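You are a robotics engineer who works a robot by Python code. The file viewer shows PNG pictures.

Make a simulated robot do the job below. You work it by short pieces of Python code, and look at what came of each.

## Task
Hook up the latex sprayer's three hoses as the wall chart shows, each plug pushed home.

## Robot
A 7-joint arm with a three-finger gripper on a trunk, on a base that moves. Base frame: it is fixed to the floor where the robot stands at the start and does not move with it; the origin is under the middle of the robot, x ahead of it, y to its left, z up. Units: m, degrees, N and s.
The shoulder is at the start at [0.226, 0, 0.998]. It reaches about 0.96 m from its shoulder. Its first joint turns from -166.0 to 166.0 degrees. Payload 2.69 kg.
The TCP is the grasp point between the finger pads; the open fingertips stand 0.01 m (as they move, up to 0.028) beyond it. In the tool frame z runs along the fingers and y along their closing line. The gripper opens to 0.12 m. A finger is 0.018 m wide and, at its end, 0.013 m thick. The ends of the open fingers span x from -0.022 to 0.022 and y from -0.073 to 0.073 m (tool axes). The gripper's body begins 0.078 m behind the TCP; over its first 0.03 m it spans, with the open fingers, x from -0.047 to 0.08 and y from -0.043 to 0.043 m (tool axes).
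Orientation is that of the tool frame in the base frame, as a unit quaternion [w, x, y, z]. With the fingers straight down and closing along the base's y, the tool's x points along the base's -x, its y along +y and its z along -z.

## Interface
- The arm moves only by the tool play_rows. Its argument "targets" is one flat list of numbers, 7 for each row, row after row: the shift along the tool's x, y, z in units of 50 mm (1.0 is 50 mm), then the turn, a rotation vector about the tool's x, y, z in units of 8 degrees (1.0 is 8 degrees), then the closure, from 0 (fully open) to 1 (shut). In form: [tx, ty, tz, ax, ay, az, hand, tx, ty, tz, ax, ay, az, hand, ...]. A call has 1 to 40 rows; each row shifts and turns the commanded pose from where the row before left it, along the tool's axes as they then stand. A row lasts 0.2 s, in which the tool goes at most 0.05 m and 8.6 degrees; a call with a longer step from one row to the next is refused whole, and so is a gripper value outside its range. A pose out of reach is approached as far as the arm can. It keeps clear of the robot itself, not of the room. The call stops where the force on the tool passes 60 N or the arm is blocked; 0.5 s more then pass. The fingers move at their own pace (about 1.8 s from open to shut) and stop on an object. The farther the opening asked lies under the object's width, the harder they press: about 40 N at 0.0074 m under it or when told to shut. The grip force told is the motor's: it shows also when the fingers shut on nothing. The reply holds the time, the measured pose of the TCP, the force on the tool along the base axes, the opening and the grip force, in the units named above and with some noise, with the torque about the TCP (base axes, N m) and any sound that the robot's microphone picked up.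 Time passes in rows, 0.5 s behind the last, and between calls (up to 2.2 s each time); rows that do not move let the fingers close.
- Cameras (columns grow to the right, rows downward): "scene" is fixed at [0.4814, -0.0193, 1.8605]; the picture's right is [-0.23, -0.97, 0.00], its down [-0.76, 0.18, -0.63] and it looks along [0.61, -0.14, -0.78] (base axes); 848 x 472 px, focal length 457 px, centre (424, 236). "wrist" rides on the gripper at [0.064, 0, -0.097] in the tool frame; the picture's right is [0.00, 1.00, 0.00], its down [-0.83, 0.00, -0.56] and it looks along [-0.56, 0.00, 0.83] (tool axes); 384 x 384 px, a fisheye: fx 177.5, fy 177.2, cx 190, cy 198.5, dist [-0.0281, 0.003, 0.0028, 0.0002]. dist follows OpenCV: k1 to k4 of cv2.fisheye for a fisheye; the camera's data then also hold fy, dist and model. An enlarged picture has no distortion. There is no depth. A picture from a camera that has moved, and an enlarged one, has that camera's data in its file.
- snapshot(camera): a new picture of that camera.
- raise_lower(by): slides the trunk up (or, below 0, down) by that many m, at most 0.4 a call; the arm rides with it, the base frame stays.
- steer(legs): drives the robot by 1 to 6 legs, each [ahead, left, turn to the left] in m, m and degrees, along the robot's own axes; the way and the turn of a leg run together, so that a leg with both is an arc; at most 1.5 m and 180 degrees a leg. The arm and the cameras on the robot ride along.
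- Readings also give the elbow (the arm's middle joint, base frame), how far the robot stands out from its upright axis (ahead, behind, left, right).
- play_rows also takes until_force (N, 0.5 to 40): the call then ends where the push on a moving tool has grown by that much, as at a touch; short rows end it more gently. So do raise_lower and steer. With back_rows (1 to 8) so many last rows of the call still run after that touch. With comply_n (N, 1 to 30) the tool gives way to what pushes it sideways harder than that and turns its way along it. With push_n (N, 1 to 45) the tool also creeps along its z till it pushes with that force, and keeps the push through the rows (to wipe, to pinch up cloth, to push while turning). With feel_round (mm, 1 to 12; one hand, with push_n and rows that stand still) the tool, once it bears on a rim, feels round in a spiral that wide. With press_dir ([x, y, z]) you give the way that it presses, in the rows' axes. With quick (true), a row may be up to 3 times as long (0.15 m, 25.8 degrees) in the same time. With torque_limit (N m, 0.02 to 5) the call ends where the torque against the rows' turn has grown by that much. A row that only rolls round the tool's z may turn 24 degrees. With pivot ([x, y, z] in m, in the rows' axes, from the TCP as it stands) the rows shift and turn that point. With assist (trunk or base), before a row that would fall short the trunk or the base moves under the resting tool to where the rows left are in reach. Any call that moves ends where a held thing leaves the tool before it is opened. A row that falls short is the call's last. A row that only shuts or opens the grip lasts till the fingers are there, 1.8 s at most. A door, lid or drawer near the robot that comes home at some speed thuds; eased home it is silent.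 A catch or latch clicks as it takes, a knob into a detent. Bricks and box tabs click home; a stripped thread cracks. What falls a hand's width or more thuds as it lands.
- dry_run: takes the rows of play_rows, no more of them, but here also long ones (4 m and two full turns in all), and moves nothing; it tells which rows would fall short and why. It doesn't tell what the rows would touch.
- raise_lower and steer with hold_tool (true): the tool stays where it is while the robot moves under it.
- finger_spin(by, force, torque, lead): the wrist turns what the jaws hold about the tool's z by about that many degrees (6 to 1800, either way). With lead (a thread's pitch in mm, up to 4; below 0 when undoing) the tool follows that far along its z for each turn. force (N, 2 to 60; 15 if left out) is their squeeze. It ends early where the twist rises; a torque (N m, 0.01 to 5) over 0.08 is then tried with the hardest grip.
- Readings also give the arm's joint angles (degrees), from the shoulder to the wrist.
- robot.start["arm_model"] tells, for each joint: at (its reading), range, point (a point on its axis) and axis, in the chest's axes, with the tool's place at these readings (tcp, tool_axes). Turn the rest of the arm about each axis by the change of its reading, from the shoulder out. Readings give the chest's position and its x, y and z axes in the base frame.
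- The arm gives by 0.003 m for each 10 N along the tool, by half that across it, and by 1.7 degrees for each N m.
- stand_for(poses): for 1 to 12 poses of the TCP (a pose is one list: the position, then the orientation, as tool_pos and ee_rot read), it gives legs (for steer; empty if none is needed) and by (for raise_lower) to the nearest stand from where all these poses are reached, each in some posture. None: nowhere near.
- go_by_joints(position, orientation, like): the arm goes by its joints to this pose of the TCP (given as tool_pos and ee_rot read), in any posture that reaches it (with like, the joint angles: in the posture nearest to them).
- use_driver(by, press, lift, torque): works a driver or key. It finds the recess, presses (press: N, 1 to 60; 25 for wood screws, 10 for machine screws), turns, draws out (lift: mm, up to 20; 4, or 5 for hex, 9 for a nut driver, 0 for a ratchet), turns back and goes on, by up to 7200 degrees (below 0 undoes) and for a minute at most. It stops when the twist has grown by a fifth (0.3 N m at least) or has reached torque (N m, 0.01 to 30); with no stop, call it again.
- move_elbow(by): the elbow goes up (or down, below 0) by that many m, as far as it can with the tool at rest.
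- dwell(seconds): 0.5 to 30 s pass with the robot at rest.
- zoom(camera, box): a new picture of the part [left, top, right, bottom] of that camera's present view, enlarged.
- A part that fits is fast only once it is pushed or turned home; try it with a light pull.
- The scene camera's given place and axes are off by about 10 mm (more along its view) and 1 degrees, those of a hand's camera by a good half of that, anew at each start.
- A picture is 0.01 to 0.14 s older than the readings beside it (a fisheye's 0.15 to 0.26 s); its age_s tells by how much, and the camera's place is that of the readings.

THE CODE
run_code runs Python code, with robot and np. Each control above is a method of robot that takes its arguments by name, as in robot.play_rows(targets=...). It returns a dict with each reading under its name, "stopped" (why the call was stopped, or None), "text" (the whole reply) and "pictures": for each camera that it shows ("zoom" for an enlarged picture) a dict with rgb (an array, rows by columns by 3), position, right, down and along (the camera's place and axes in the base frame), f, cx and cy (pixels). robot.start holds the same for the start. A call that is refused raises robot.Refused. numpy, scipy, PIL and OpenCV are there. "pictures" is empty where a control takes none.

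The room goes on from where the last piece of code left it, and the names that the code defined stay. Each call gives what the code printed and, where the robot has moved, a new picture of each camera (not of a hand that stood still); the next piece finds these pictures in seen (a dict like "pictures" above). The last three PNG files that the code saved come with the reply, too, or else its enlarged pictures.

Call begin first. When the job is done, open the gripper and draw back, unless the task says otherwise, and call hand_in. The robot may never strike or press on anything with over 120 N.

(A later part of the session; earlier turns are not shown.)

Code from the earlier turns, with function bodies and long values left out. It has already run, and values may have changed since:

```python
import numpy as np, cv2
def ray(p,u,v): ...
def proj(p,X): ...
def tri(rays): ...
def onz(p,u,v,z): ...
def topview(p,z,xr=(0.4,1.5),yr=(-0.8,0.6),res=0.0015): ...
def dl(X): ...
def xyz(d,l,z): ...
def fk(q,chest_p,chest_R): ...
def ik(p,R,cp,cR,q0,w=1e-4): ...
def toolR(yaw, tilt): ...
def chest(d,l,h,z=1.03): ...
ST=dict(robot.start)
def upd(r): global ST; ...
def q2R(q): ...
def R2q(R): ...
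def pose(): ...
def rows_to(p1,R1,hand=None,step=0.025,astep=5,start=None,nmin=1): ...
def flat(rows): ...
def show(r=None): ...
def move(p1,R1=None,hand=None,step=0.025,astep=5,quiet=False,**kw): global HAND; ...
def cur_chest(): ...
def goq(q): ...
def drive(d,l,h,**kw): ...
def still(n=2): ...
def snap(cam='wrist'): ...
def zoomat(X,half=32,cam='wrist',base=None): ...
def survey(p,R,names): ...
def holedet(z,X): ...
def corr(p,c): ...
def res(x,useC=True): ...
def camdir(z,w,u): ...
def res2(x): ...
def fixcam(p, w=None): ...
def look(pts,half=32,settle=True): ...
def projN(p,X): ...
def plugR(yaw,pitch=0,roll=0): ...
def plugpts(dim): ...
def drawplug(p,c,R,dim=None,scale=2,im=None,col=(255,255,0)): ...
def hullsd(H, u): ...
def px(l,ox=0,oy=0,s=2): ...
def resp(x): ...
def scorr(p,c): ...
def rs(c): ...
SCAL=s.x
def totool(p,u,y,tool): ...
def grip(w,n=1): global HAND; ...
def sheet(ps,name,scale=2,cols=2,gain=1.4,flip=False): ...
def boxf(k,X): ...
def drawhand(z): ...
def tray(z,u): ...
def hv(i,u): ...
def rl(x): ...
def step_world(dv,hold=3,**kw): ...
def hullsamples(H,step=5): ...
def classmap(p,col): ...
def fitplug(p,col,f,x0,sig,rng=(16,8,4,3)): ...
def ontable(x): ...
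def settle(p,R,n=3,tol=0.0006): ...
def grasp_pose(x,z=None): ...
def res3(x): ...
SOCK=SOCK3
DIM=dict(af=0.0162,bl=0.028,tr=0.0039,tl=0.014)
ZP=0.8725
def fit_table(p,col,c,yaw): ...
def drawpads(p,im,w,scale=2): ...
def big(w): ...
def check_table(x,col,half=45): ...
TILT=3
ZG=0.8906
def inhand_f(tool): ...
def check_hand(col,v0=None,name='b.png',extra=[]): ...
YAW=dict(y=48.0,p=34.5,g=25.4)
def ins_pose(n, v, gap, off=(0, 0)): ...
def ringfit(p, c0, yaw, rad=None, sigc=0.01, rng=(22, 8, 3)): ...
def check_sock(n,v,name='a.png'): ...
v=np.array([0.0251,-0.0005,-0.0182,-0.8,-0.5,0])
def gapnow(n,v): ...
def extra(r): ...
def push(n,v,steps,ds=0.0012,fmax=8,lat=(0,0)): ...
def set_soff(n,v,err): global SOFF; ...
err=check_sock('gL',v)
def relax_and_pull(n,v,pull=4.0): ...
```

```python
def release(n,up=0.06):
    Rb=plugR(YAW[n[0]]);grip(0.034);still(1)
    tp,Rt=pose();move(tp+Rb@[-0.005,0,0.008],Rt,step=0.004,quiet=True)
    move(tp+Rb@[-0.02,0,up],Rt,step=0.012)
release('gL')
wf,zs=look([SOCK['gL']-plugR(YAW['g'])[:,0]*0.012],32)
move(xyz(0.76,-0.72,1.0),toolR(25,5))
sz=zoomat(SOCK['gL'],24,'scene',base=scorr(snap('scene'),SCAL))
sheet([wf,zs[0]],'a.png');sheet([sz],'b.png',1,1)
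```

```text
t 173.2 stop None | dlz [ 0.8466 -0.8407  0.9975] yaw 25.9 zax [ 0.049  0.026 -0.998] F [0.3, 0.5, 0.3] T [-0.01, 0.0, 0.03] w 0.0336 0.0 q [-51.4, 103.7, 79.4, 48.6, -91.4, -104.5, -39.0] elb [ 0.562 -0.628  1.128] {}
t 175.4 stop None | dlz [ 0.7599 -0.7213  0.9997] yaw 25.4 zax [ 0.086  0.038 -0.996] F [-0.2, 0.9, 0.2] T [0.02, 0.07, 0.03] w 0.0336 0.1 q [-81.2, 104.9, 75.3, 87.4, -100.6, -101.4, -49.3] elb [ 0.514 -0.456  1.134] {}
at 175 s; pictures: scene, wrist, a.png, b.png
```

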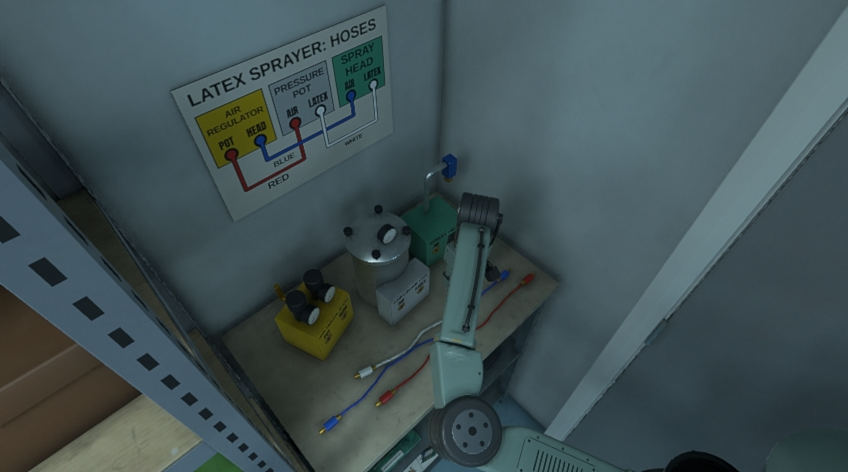

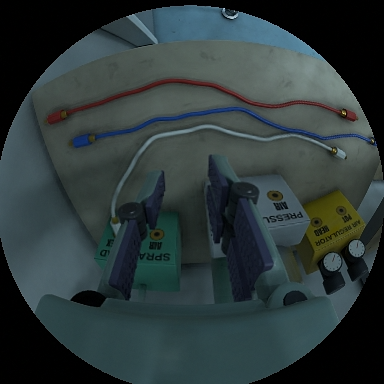

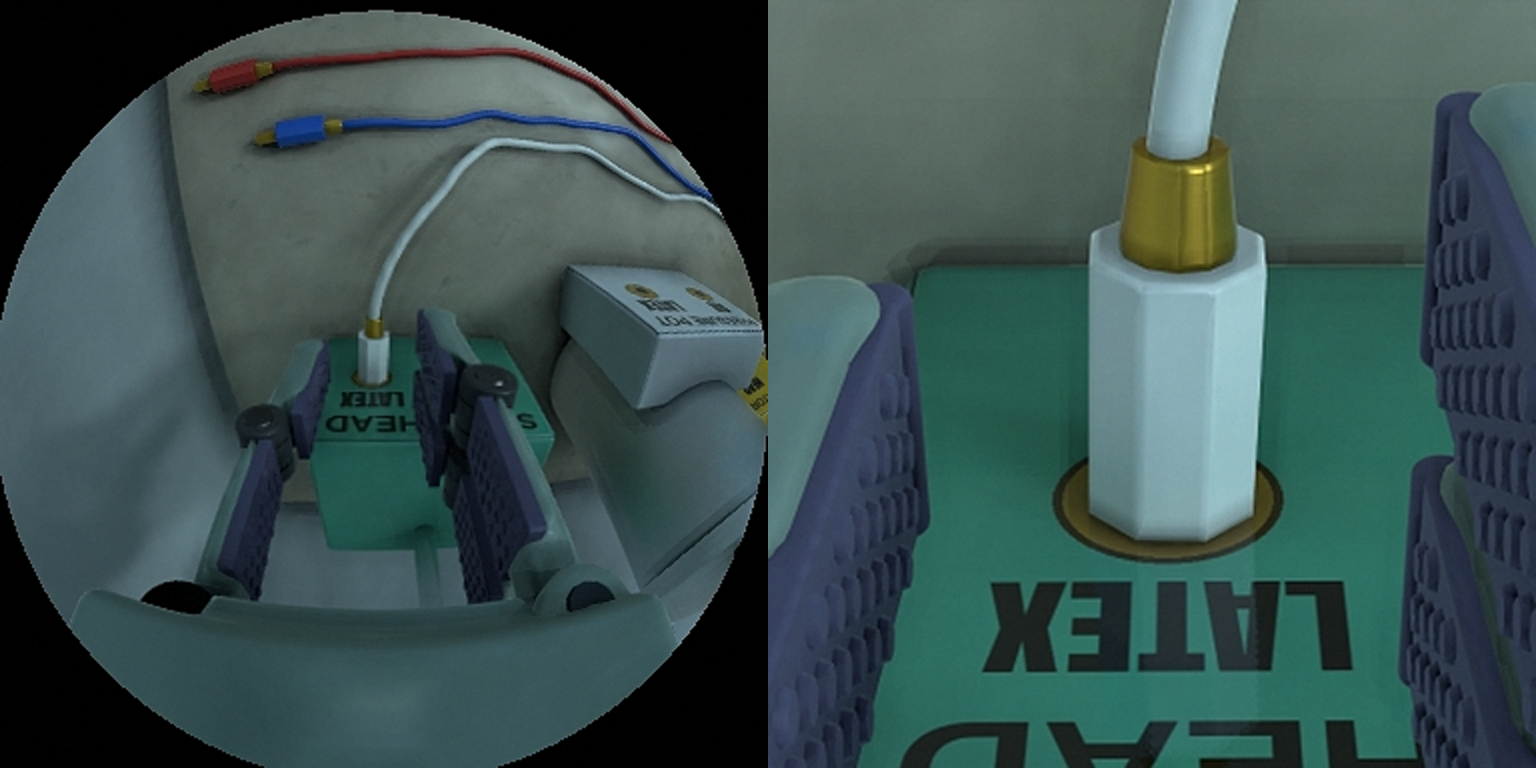

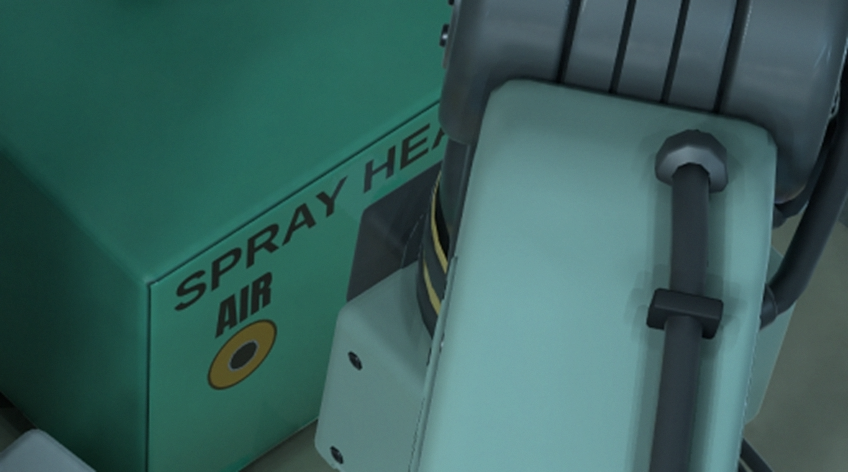

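```python
def guess_from(p,u_ferrule,u_tip):
    a=onz(p,*u_ferrule,ZP);b=onz(p,*u_tip,ZP);d=(b-a)/np.linalg.norm(b-a);c=(a+b)/2+d*0.013
    return np.array([c[0],c[1],np.degrees(np.arctan2(d[1],d[0])),ZP,0])
def hover(x,col,z=0.94):
    p,R=grasp_pose(x,z);move(p,R);settle(p,R,1)
    wf,zs=look([ontable(x)[0]-plugR(x[2])[:,0]*0.008],32)
    x1,q=fitplug(zs[0],col,ontable,[x[0],x[1],x[2],ZP,0],[.01,.01,10,.0002,4],rng=(36,20,10,5,3));print(x1,dl(ontable(x1)[0]),q)
    sheet([big(wf),drawplug(zs[0],*ontable(x1))],'a.png',1,2,1);return x1
x=guess_from(wf,(343/2,127/2),(255/2,139/2));print(x,dl(ontable(x)[0]))
move(xyz(0.745,-0.82,0.99),toolR(-40,TILT))
x=hover(x,'b')
```

```text
[  1.0926  -0.3893 -62.109    0.8725   0.    ] [ 0.7439 -0.8899  0.8725]
t 178.6 stop None | dlz [ 0.7441 -0.8197  0.9908] yaw -40.1 zax [ 0.04  -0.03  -0.999] F [1.1, 0.6, 0.4] T [0.0, 0.01, 0.01] w 0.0336 0.1 q [-69.1, 104.1, 77.1, 82.1, -103.0, -101.6, 9.0] elb [ 0.547 -0.522  1.128] {}
t 180.1 stop None | dlz [ 0.7456 -0.8667  0.9385] yaw -62.3 zax [ 0.018 -0.048 -0.999] F [-0.2, -0.5, -1.3] T [0.05, -0.05, 0.01] w 0.0336 0.0 q [-63.1, 99.5, 79.8, 80.0, -99.6, -99.2, 28.7] elb [ 0.563 -0.554  1.098] {}
t 180.5 stop None | dlz [ 0.7444 -0.8634  0.9405] yaw -61.7 zax [ 0.029 -0.05  -0.998] F [0.6, -0.5, -0.1] T [-0.03, -0.02, -0.02] w 0.0336 0.1 q [-63.8, 99.5, 79.5, 80.8, -99.4, -98.8, 28.0] elb [ 0.559 -0.551  1.098] {}
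[  1.0906  -0.3887 -60.3788   0.8726  -0.6567] [ 0.7424 -0.8884  0.8726] (111, 46, 1.07002409024237)
at 181 s; pictures: scene, wrist, a.png
```

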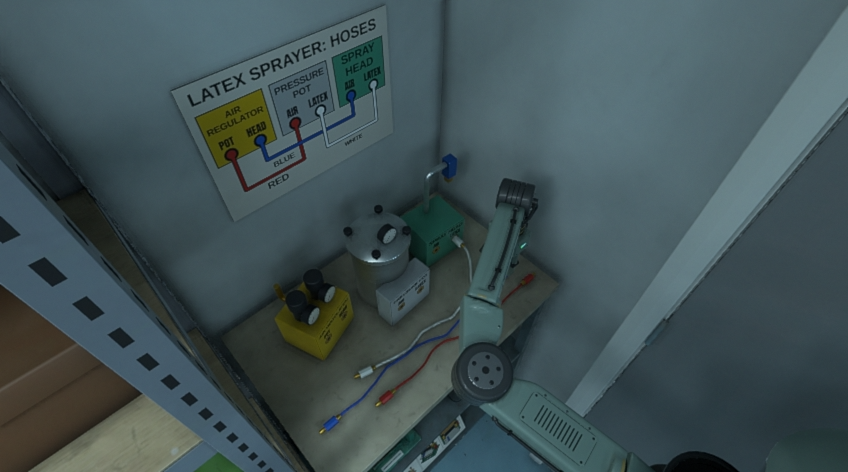

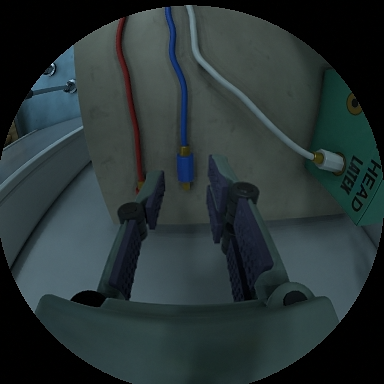

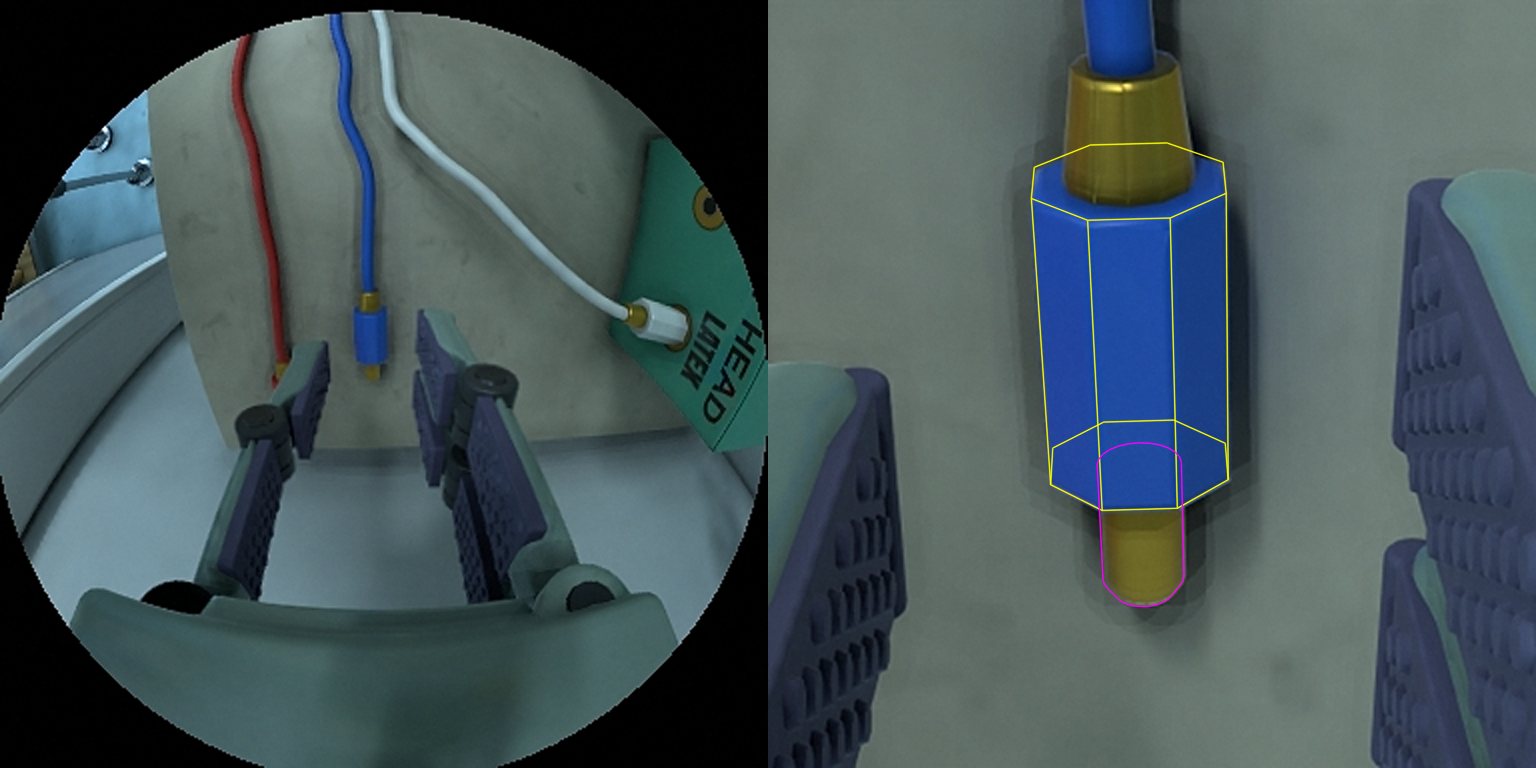

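```python
def descend(x,col):
    p,R=grasp_pose(x,0.906);move(p,R,step=0.01,quiet=True)
    wf,zs=look([ontable(x)[0]-plugR(x[2])[:,0]*0.012],40);x=fit_table(zs[0],col,x[:2],x[2])
    p,R=grasp_pose(x,ZG+0.001);r=move(p,R,step=0.003,until_force=6)
    if r['stopped']: raise Exception('touched')
    for i in range(6):
        wf,zs=look([ontable(x)[0]-plugR(x[2])[:,0]*0.012],45);x=fit_table(zs[0],col,x[:2],x[2])
        p,R=grasp_pose(x);tp,Rt=pose();e=plugR(x[2]).T@(p-tp);print('err',e*1e3,ST['mean force'])
        if abs(e[0])<0.0007 and abs(e[1])<0.0012 and -0.0008<e[2]<0.0009 and ST['mean force'][2]<3: break
        if i<5: move(tp+(p-tp)*0.8,R,quiet=True)
    sheet([big(wf),drawpads(zs[0],drawplug(zs[0],*ontable(x)),ST['gripper_width'])],'a.png',1,2,1)
    return x,e
def check_hand(col,v0,name='b.png'):
    upd(robot.dwell(seconds=0.5));f=inhand_f(pose())
    c,Rp=f(v0);wf,zs=look([c-Rp[:,0]*0.006],36,False)
    v,q=fitplug(zs[0],col,f,v0,[.003,.002,.00005,3,0.1,2],rng=(10,6,4,3));print('in hand',v,q,ST['gripper_width'],ST['mean force'] if 'mean force' in ST else '')
    sheet([big(wf),drawplug(zs[0],*f(v))],name,1,2,1);return v
def close_lift(x,col,up=0.03):
    tp,Rt=pose();B=Rt@toolR(0,TILT).T;v0=np.r_[B.T@(ontable(x)[0]-tp),0,0,0];v0[1]=-0.0005
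    grip(0.0,1);still(2);show()
    tp,Rt=pose();move(tp+[0,0,up],Rt,step=0.008)
    return check_hand(col,v0)
x,e=descend(x,'b')
if np.abs(e).max()<0.0018: v=close_lift(x,'b')
```

```text
plug [  1.0915  -0.3891 -60.1264   0.8726  -0.8991] [ 0.743  -0.8892  0.8726] (101, 38, 0.9420895126537516)
t 184.5 stop None | dlz [ 0.7428 -0.8652  0.8921] yaw -60.6 zax [ 0.026 -0.047 -0.999] F [0.5, -0.7, -0.2] T [-0.03, 0.01, 0.02] w 0.0336 0.0 q [-64.8, 96.0, 82.5, 83.9, -96.6, -95.2, 25.6] elb [ 0.561 -0.544  1.074] {}
plug [  1.0917  -0.3896 -60.0876   0.8726  -0.0338] [ 0.7429 -0.8897  0.8726] (98, 33, 0.8752804596620365)
err [ 0.1039  0.4068 -1.5   ] [-0.12, 0.04, 0.35]
plug [  1.0922  -0.3886 -60.1152   0.8725  -0.1428] [ 0.7438 -0.8892  0.8725] (99, 33, 0.9278931961505066)
err [-0.8699 -0.2477 -0.2   ] [0.23, 0.04, -0.1]
plug [  1.0921  -0.3887 -60.0975   0.8726  -0.246 ] [ 0.7437 -0.8892  0.8726] (98, 32, 0.9386080765279274)
err [-0.0549  0.3653 -0.1   ] [0.21, 0.13, 0.25]
t 188.5 stop None | dlz [ 0.7436 -0.865   0.8907] yaw -60.0 zax [ 0.02  -0.046 -0.999] F [0.3, 0.1, 0.1] T [0.0, 0.03, -0.01] w 0.0169 39.8 q [-64.5, 96.0, 82.6, 83.5, -96.7, -95.5, 25.2] elb [ 0.563 -0.548  1.07 ] {}
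t 189.8 stop None | dlz [ 0.744  -0.8644  0.9195] yaw -60.0 zax [ 0.02  -0.046 -0.999] F [-0.7, 0.6, -0.5] T [0.01, -0.02, 0.02] w 0.0001 18.9 q [-64.0, 97.8, 81.0, 82.2, -98.2, -97.5, 25.6] elb [ 0.559 -0.546  1.088] {}
in hand [ 0.0256 -0.0013 -0.0181  2.618  -0.0047  4.5556] (48, 0, 0.5666488131930691) 0.0001 [-0.02, 0.02, 0.32]
at 190 s; pictures: scene, wrist, a.png, b.png
```

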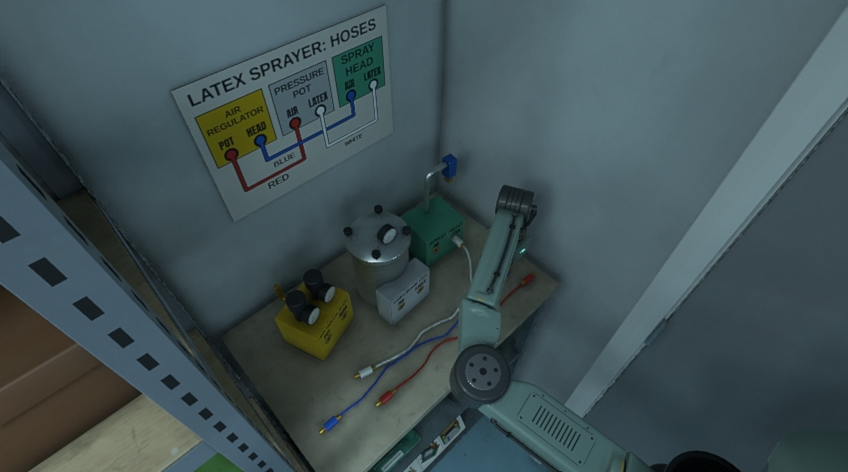

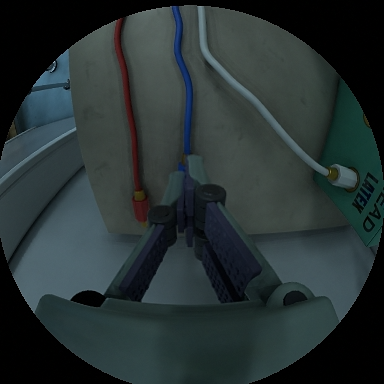

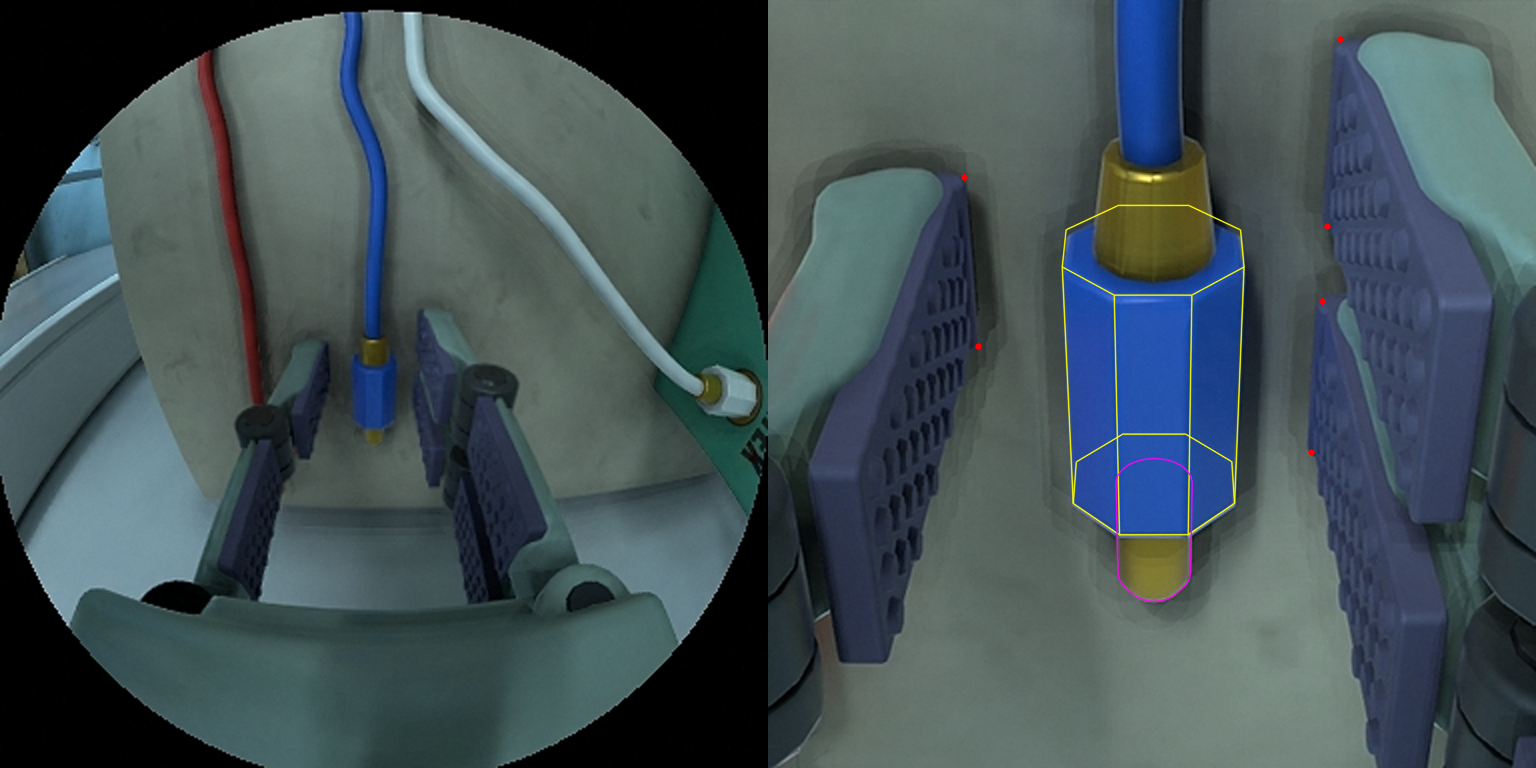

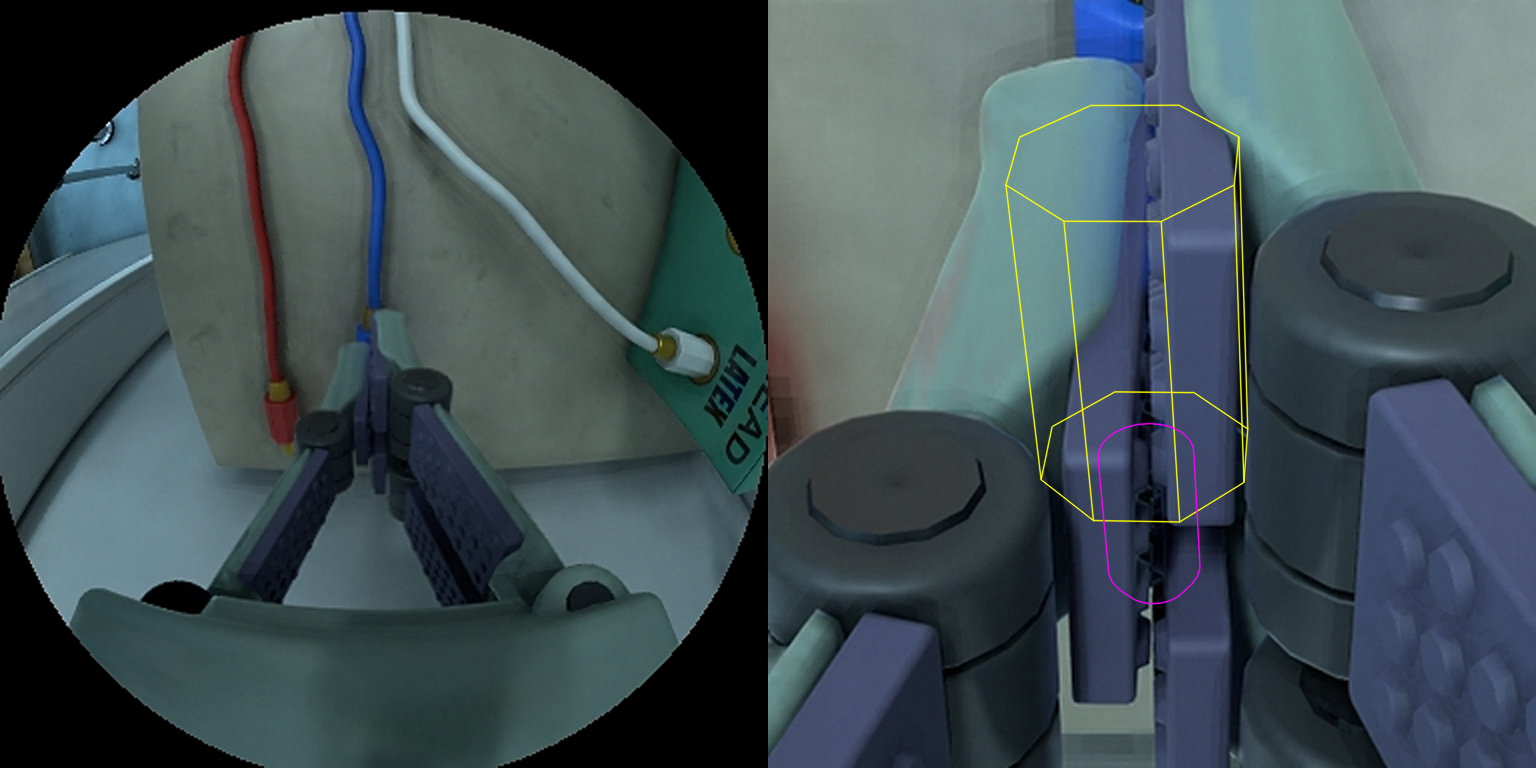

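```python
print(ST['text'])
grip(0.034);still(2)
xb=x.copy()
x=check_table(x,'b')
print(x-xb)
```

```text
clock: 190.3
tool_pos: [1.0797, -0.3672, 0.9196]
ee_rot: [0.02, 0.5, 0.866, -0.015]
force: [-0.2, 0.3, -0.3]
mean force: [-0.02, 0.02, 0.32]
torque: [0.01, 0.01, 0.01]
gripper_width: 0.0001
grasp_force: 32.1
joint angles: [-64.1, 97.8, 81.0, 82.2, -98.2, -97.5, 25.6]
elbow: [0.759, -0.1863, 1.0882]
trunk travel left (down, up): [-0.609, 0.004]
robot x, y, heading: [0.2865, -0.3779, -14.5]
stands out: [0.811, 0.306, 0.368, 0.306]
chest position: [0.4062, -0.4089, 1.0351]
chest axes: [[0.9669, -0.2552, 0.0], [0.2552, 0.9669, 0.0], [0.0, 0.0, 1.0]]
plug [  1.0925  -0.3884 -60.1266   0.8725  -0.516 ] [ 0.7443 -0.8891  0.8725] (84, 32, 0.853410548502282)
in tool [-0.0224  0.0008  0.0483] [0.14, 0.13, -0.2]
[ 0.0004  0.0004 -0.0291 -0.0001 -0.27  ]
at 192 s; pictures: scene, wrist, a.png
```

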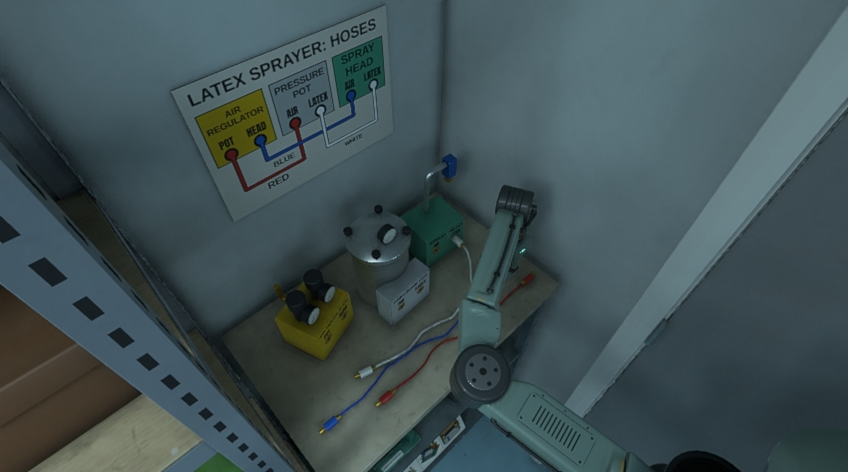

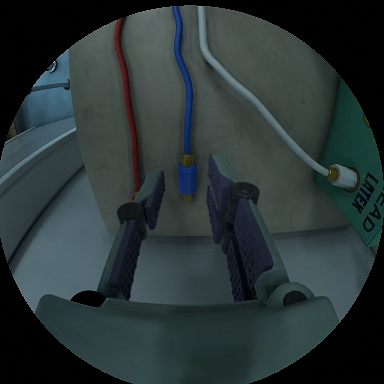

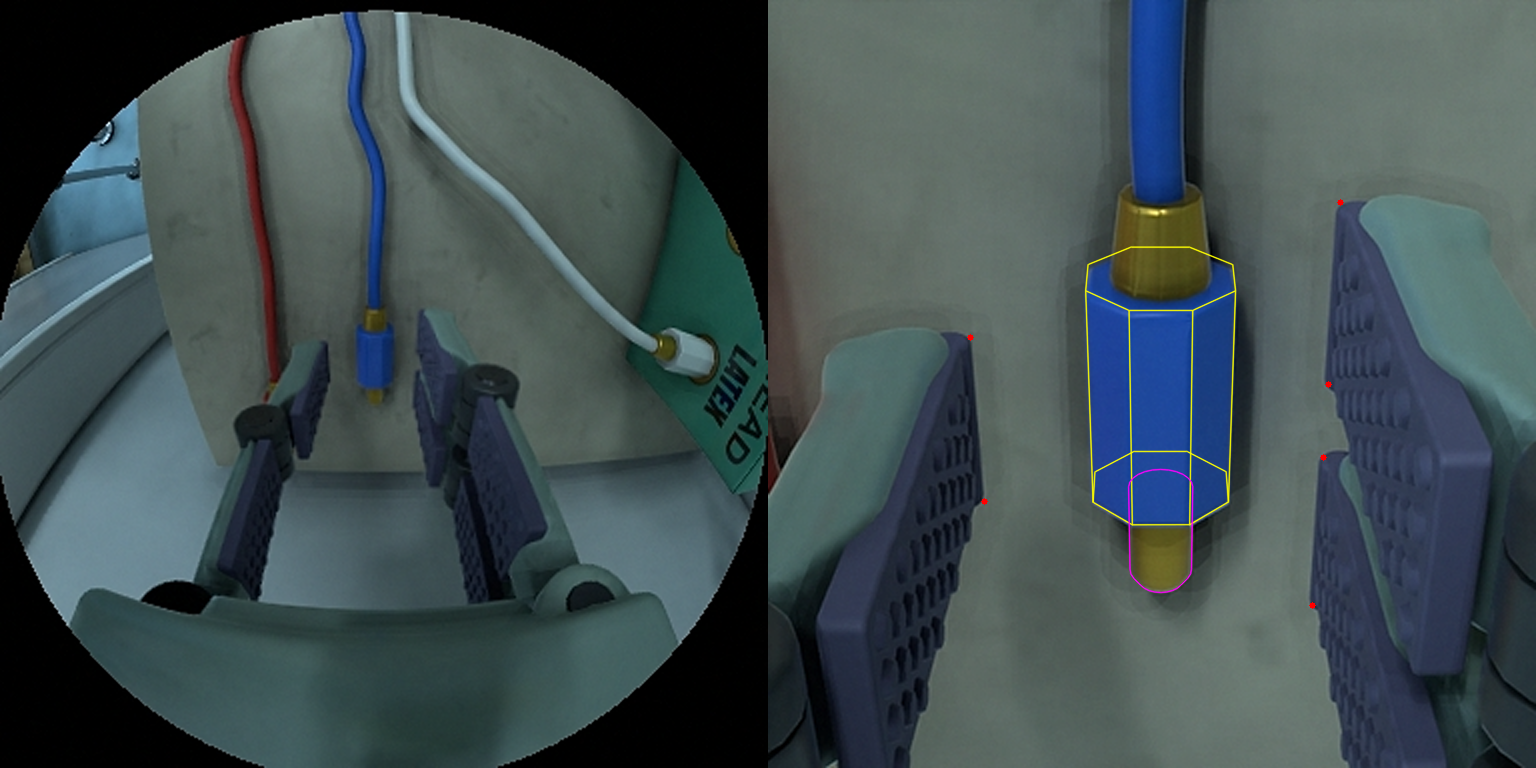

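```python
TILT=2;BACK=0.0232;ZG=0.8896
x,e=descend(x,'b')
tp,Rt=pose();B=Rt@toolR(0,TILT).T;v0=np.r_[B.T@(ontable(x)[0]-tp),0,0,0];v0[1]=-0.0005
grip(0.0,1);still(2);show()
v=check_hand('b',v0,'b.png')
for i in range(6):
    r=step_world([0,0,0.0015],hold=2);print(r['tool_pos'],r['mean force'],r['gripper_width'],r['grasp_force'],extra(r))
    if r['gripper_width']<0.015: break
v=check_hand('b',v0,'c.png')
```

```text
plug [  1.0926  -0.3895 -60.3825   0.8709  -9.9522] [ 0.7437 -0.8901  0.8709] (101, 38, 0.5306149024640376)
t 195.0 stop None | dlz [ 0.7447 -0.8684  0.8917] yaw -60.6 zax [ 0.016 -0.028 -0.999] F [0.4, 0.2, 1.0] T [0.01, -0.01, 0.01] w 0.0339 0.1 q [-63.5, 96.7, 83.7, 82.7, -96.7, -95.5, 25.7] elb [ 0.565 -0.551  1.079] {}
plug [  1.093   -0.39   -59.9322   0.8725  -0.0275] [ 0.7439 -0.8908  0.8725] (93, 34, 0.9022397291348625)
err [-0.9985 -0.6717 -1.9   ] [0.3, 0.35, -0.11]
plug [  1.0926  -0.3871 -60.2253   0.8728  -1.0218] [ 0.745  -0.8881  0.8728] (91, 35, 0.7157671325372235)
err [-1.9245  0.1615  0.6   ] [0.29, -0.23, -0.05]
plug [  1.0919  -0.3884 -60.303    0.8726  -0.604 ] [ 0.7437 -0.8888  0.8726] (93, 35, 0.8563732871530192)
err [-1.1648 -0.464   0.6   ] [-0.03, 0.07, 0.0]
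plug [  1.0927  -0.3895 -60.6022   0.8711 -13.5912] [ 0.7438 -0.8902  0.8711] (97, 29, 0.4822026099197103)
err [ 2.7973  0.0856 -1.8   ] [-0.3, 0.13, 0.15]
plug [  1.0923  -0.3891 -60.1939   0.8726  -0.9541] [ 0.7437 -0.8896  0.8726] (99, 34, 0.9989503605671644)
err [-0.1005 -0.2354  0.    ] [-0.11, 0.54, 0.92]
t 201.1 stop None | dlz [ 0.7442 -0.8665  0.8895] yaw -60.4 zax [ 0.017 -0.031 -0.999] F [-0.9, 0.7, -0.1] T [-0.04, -0.02, -0.02] w 0.0166 40.1 q [-63.9, 96.3, 83.5, 83.2, -96.4, -95.4, 25.5] elb [ 0.562 -0.548  1.074] {}
in hand [ 0.0229 -0.0004 -0.017  -0.4581 -1.1921  0.4056] (98, 37, 0.5845858839330162) 0.0166 [-0.1, -0.27, -0.09]
[1.0811, -0.3696, 0.8907] [0.39, -0.03, -0.18] 0.0166 40.1 []
[1.0806, -0.3683, 0.8929] [-0.11, 0.41, -0.45] 0.0166 39.9 []
[1.0813, -0.3685, 0.894] [-0.15, -0.1, -0.17] 0.0166 40.7 []
[1.0816, -0.3681, 0.893] [-0.18, -0.08, -0.57] 0.0166 39.5 []
[1.0803, -0.3709, 0.8965] [0.12, 0.23, -0.24] 0.0166 39.5 []
[1.0799, -0.3694, 0.8978] [-0.22, 0.32, -0.12] 0.0166 39.7 []
in hand [ 0.0229 -0.0004 -0.017  -0.3166 -1.1814  0.6042] (101, 42, 0.4998385501855296) 0.0166 [0.14, 0.08, -0.67]
at 206 s; pictures: scene, wrist, a.png, b.png, c.png
```

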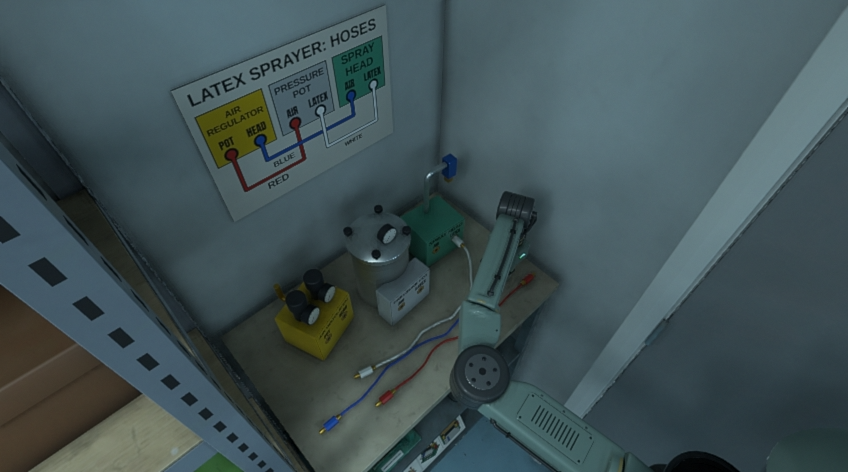

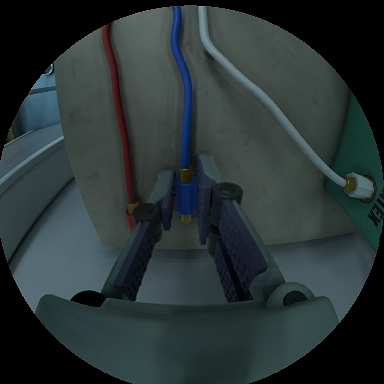

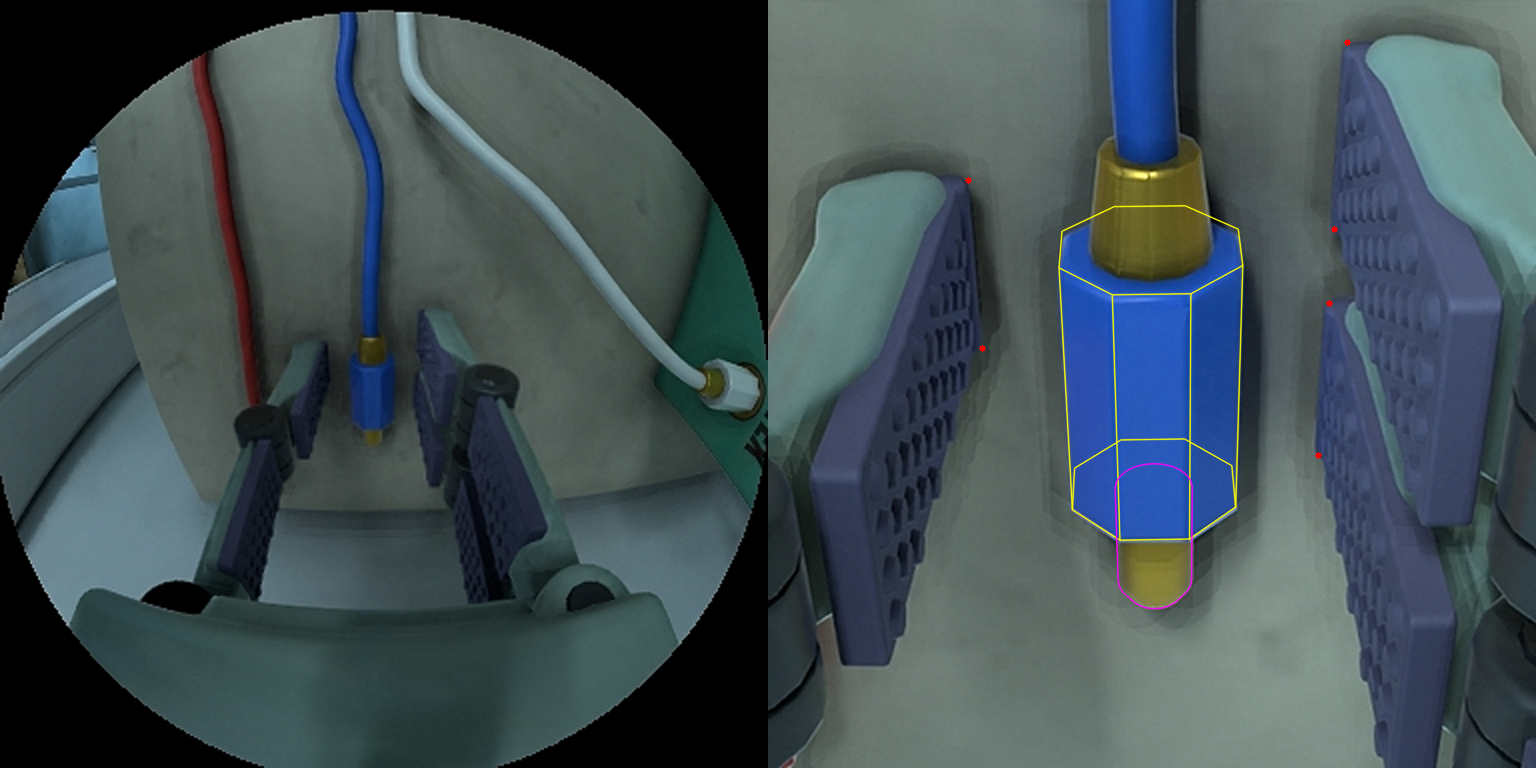

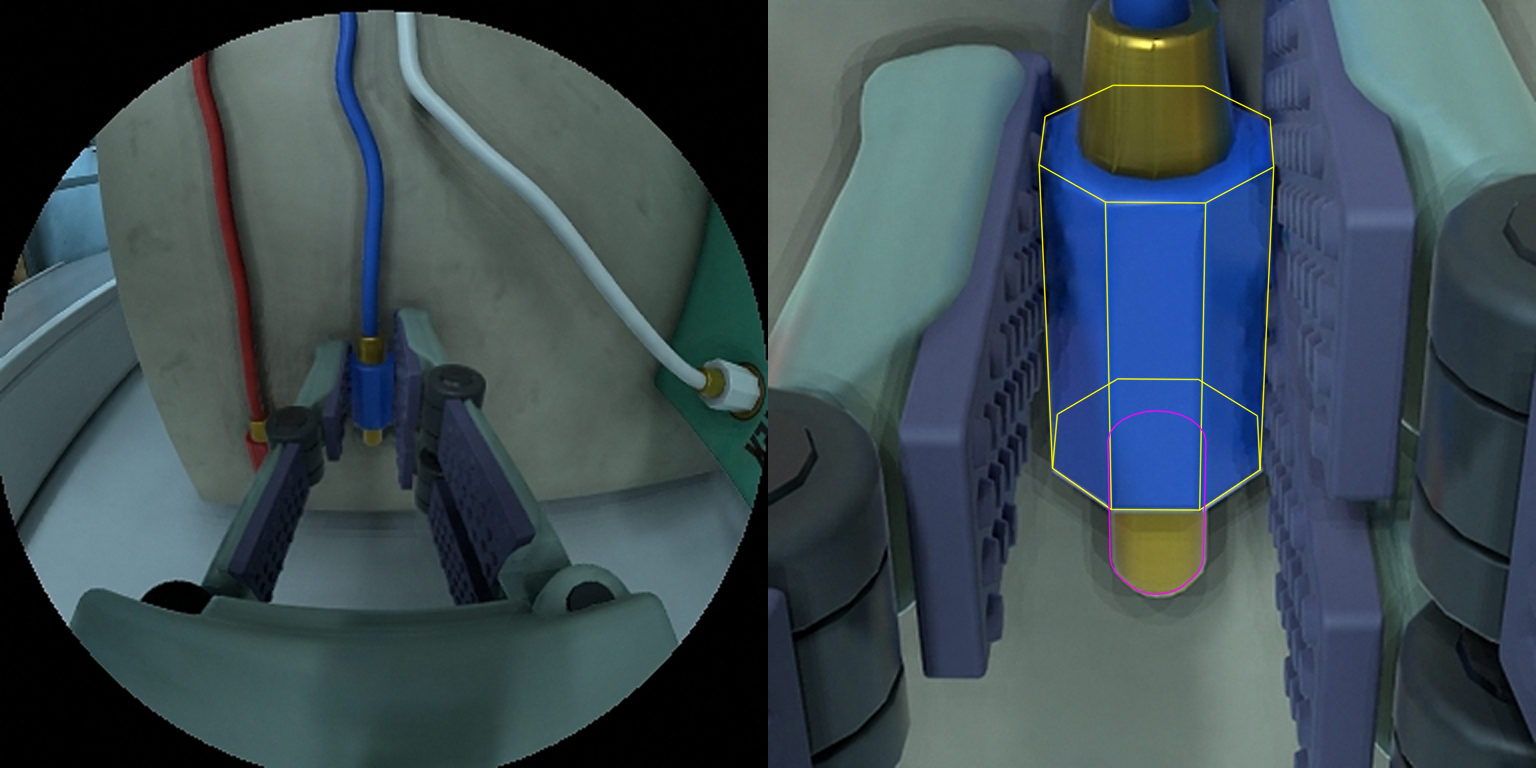

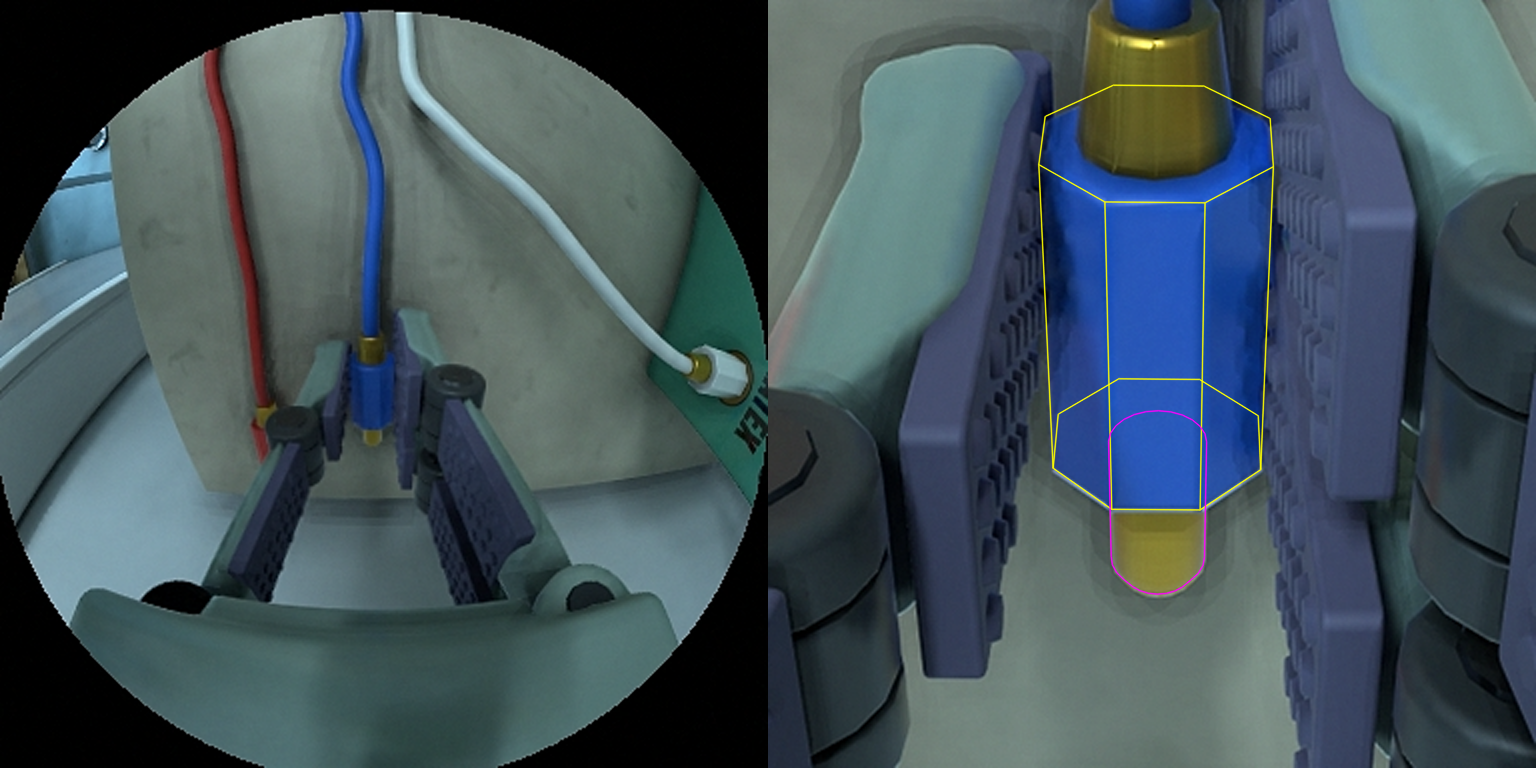

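```python
def fit_table(p,col,c,yaw,rng=(16,8,4,3)):
    y,q=fitplug(p,col,lambda y:ontable([y[0],y[1],y[2],ZP,0]),[c[0],c[1],yaw],[.02,.02,20],rng=rng);x=np.r_[y,ZP,0];print('plug',x,dl(ontable(x)[0]),q);return x
def check_hand(col,v0,name='b.png'):
    upd(robot.dwell(seconds=0.5));f=inhand_f(pose());full=lambda y:np.array([y[0],y[1],v0[2],y[2],v0[4],0])
    c,Rp=f(v0);wf,zs=look([c-Rp[:,0]*0.006],36,False)
    y,q=fitplug(zs[0],col,lambda y:f(full(y)),v0[[0,1,3]],[.003,.002,3],rng=(10,6,4,3));v=full(y);print('in hand',v,q,ST['gripper_width'],ST['mean force'] if 'mean force' in ST else '')
    sheet([big(wf),drawplug(zs[0],*f(v))],name,1,2,1);return v
def held():
    if ST['gripper_width']<0.015 or ST['stopped']: raise Exception('lost or stopped: '+ST['text'])
v[4]=-0.5;v[5]=0
tp,Rt=pose();move(tp+[0,0,0.02],Rt,step=0.004);held()
move(xyz(0.75,-0.85,0.965),toolR(-50,TILT),step=0.008,astep=3);held()
move(xyz(0.80,-0.78,0.965),toolR(10,TILT),step=0.008,astep=3);held()
p,R=ins_pose('gA',v,0.04);move(p,R,step=0.008,astep=3);held()
v=check_hand('b',v)
p,R=ins_pose('gA',v,0.022);move(p,R,step=0.005,until_force=4);settle(p,R,2)
err=check_sock('gA',v)
```

```text
t 207.8 stop None | dlz [ 0.7442 -0.8661  0.9183] yaw -60.3 zax [ 0.018 -0.033 -0.999] F [-0.5, 0.1, -0.8] T [0.03, 0.01, 0.0] w 0.0166 39.6 q [-63.4, 98.0, 81.2, 81.8, -97.7, -97.9, 25.9] elb [ 0.562 -0.549  1.088] {}
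t 209.6 stop None | dlz [ 0.7486 -0.8509  0.9637] yaw -50.1 zax [ 0.022 -0.028 -0.999] F [0.0, 0.3, -0.6] T [-0.01, -0.02, -0.02] w 0.0166 39.5 q [-64.2, 102.3, 78.9, 79.0, -101.0, -101.1, 18.0] elb [ 0.555 -0.548  1.114] {}
t 214.2 stop None | dlz [ 0.8016 -0.7805  0.9665] yaw 9.9 zax [ 0.036  0.007 -0.999] F [0.2, -0.1, -1.1] T [0.01, -0.04, -0.02] w 0.0166 39.8 q [-68.6, 104.8, 83.5, 72.5, -101.3, -98.7, -30.4] elb [ 0.543 -0.524  1.128] {}
t 215.9 stop None | dlz [ 0.8344 -0.7764  0.9334] yaw 25.4 zax [ 0.034  0.02  -0.999] F [-0.3, -0.8, -0.3] T [0.04, 0.03, 0.0] w 0.0166 39.9 q [-65.3, 102.2, 86.4, 65.4, -98.0, -96.7, -41.3] elb [ 0.556 -0.54   1.11 ] {}
in hand [ 0.0229 -0.0005 -0.017  -0.5181 -0.5     0.    ] (91, 13, 0.5497321745399688) 0.0166 [0.26, 0.33, -0.79]
t 217.5 stop None | dlz [ 0.8544 -0.7773  0.9344] yaw 25.9 zax [ 0.031  0.017 -0.999] F [0.1, 0.8, -0.9] T [0.0, 0.02, 0.01] w 0.0166 39.4 q [-61.9, 101.8, 86.9, 58.2, -97.1, -97.3, -37.9] elb [ 0.563 -0.561  1.109] {}
t 218.5 stop None | dlz [ 0.8535 -0.7777  0.933 ] yaw 25.9 zax [ 0.031  0.009 -0.999] F [0.3, 0.9, -0.5] T [0.03, -0.01, 0.01] w 0.0166 39.5 q [-62.1, 101.7, 86.6, 58.3, -97.3, -97.4, -37.8] elb [ 0.562 -0.561  1.109] {}
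socket seen - map [-0.9066 -1.3075  1.5241] (79, 0.05110900836616077) | socket - tip (mm) [ 6.8619 -1.291   2.1108]
at 219 s; pictures: scene, wrist, b.png, a.png
```

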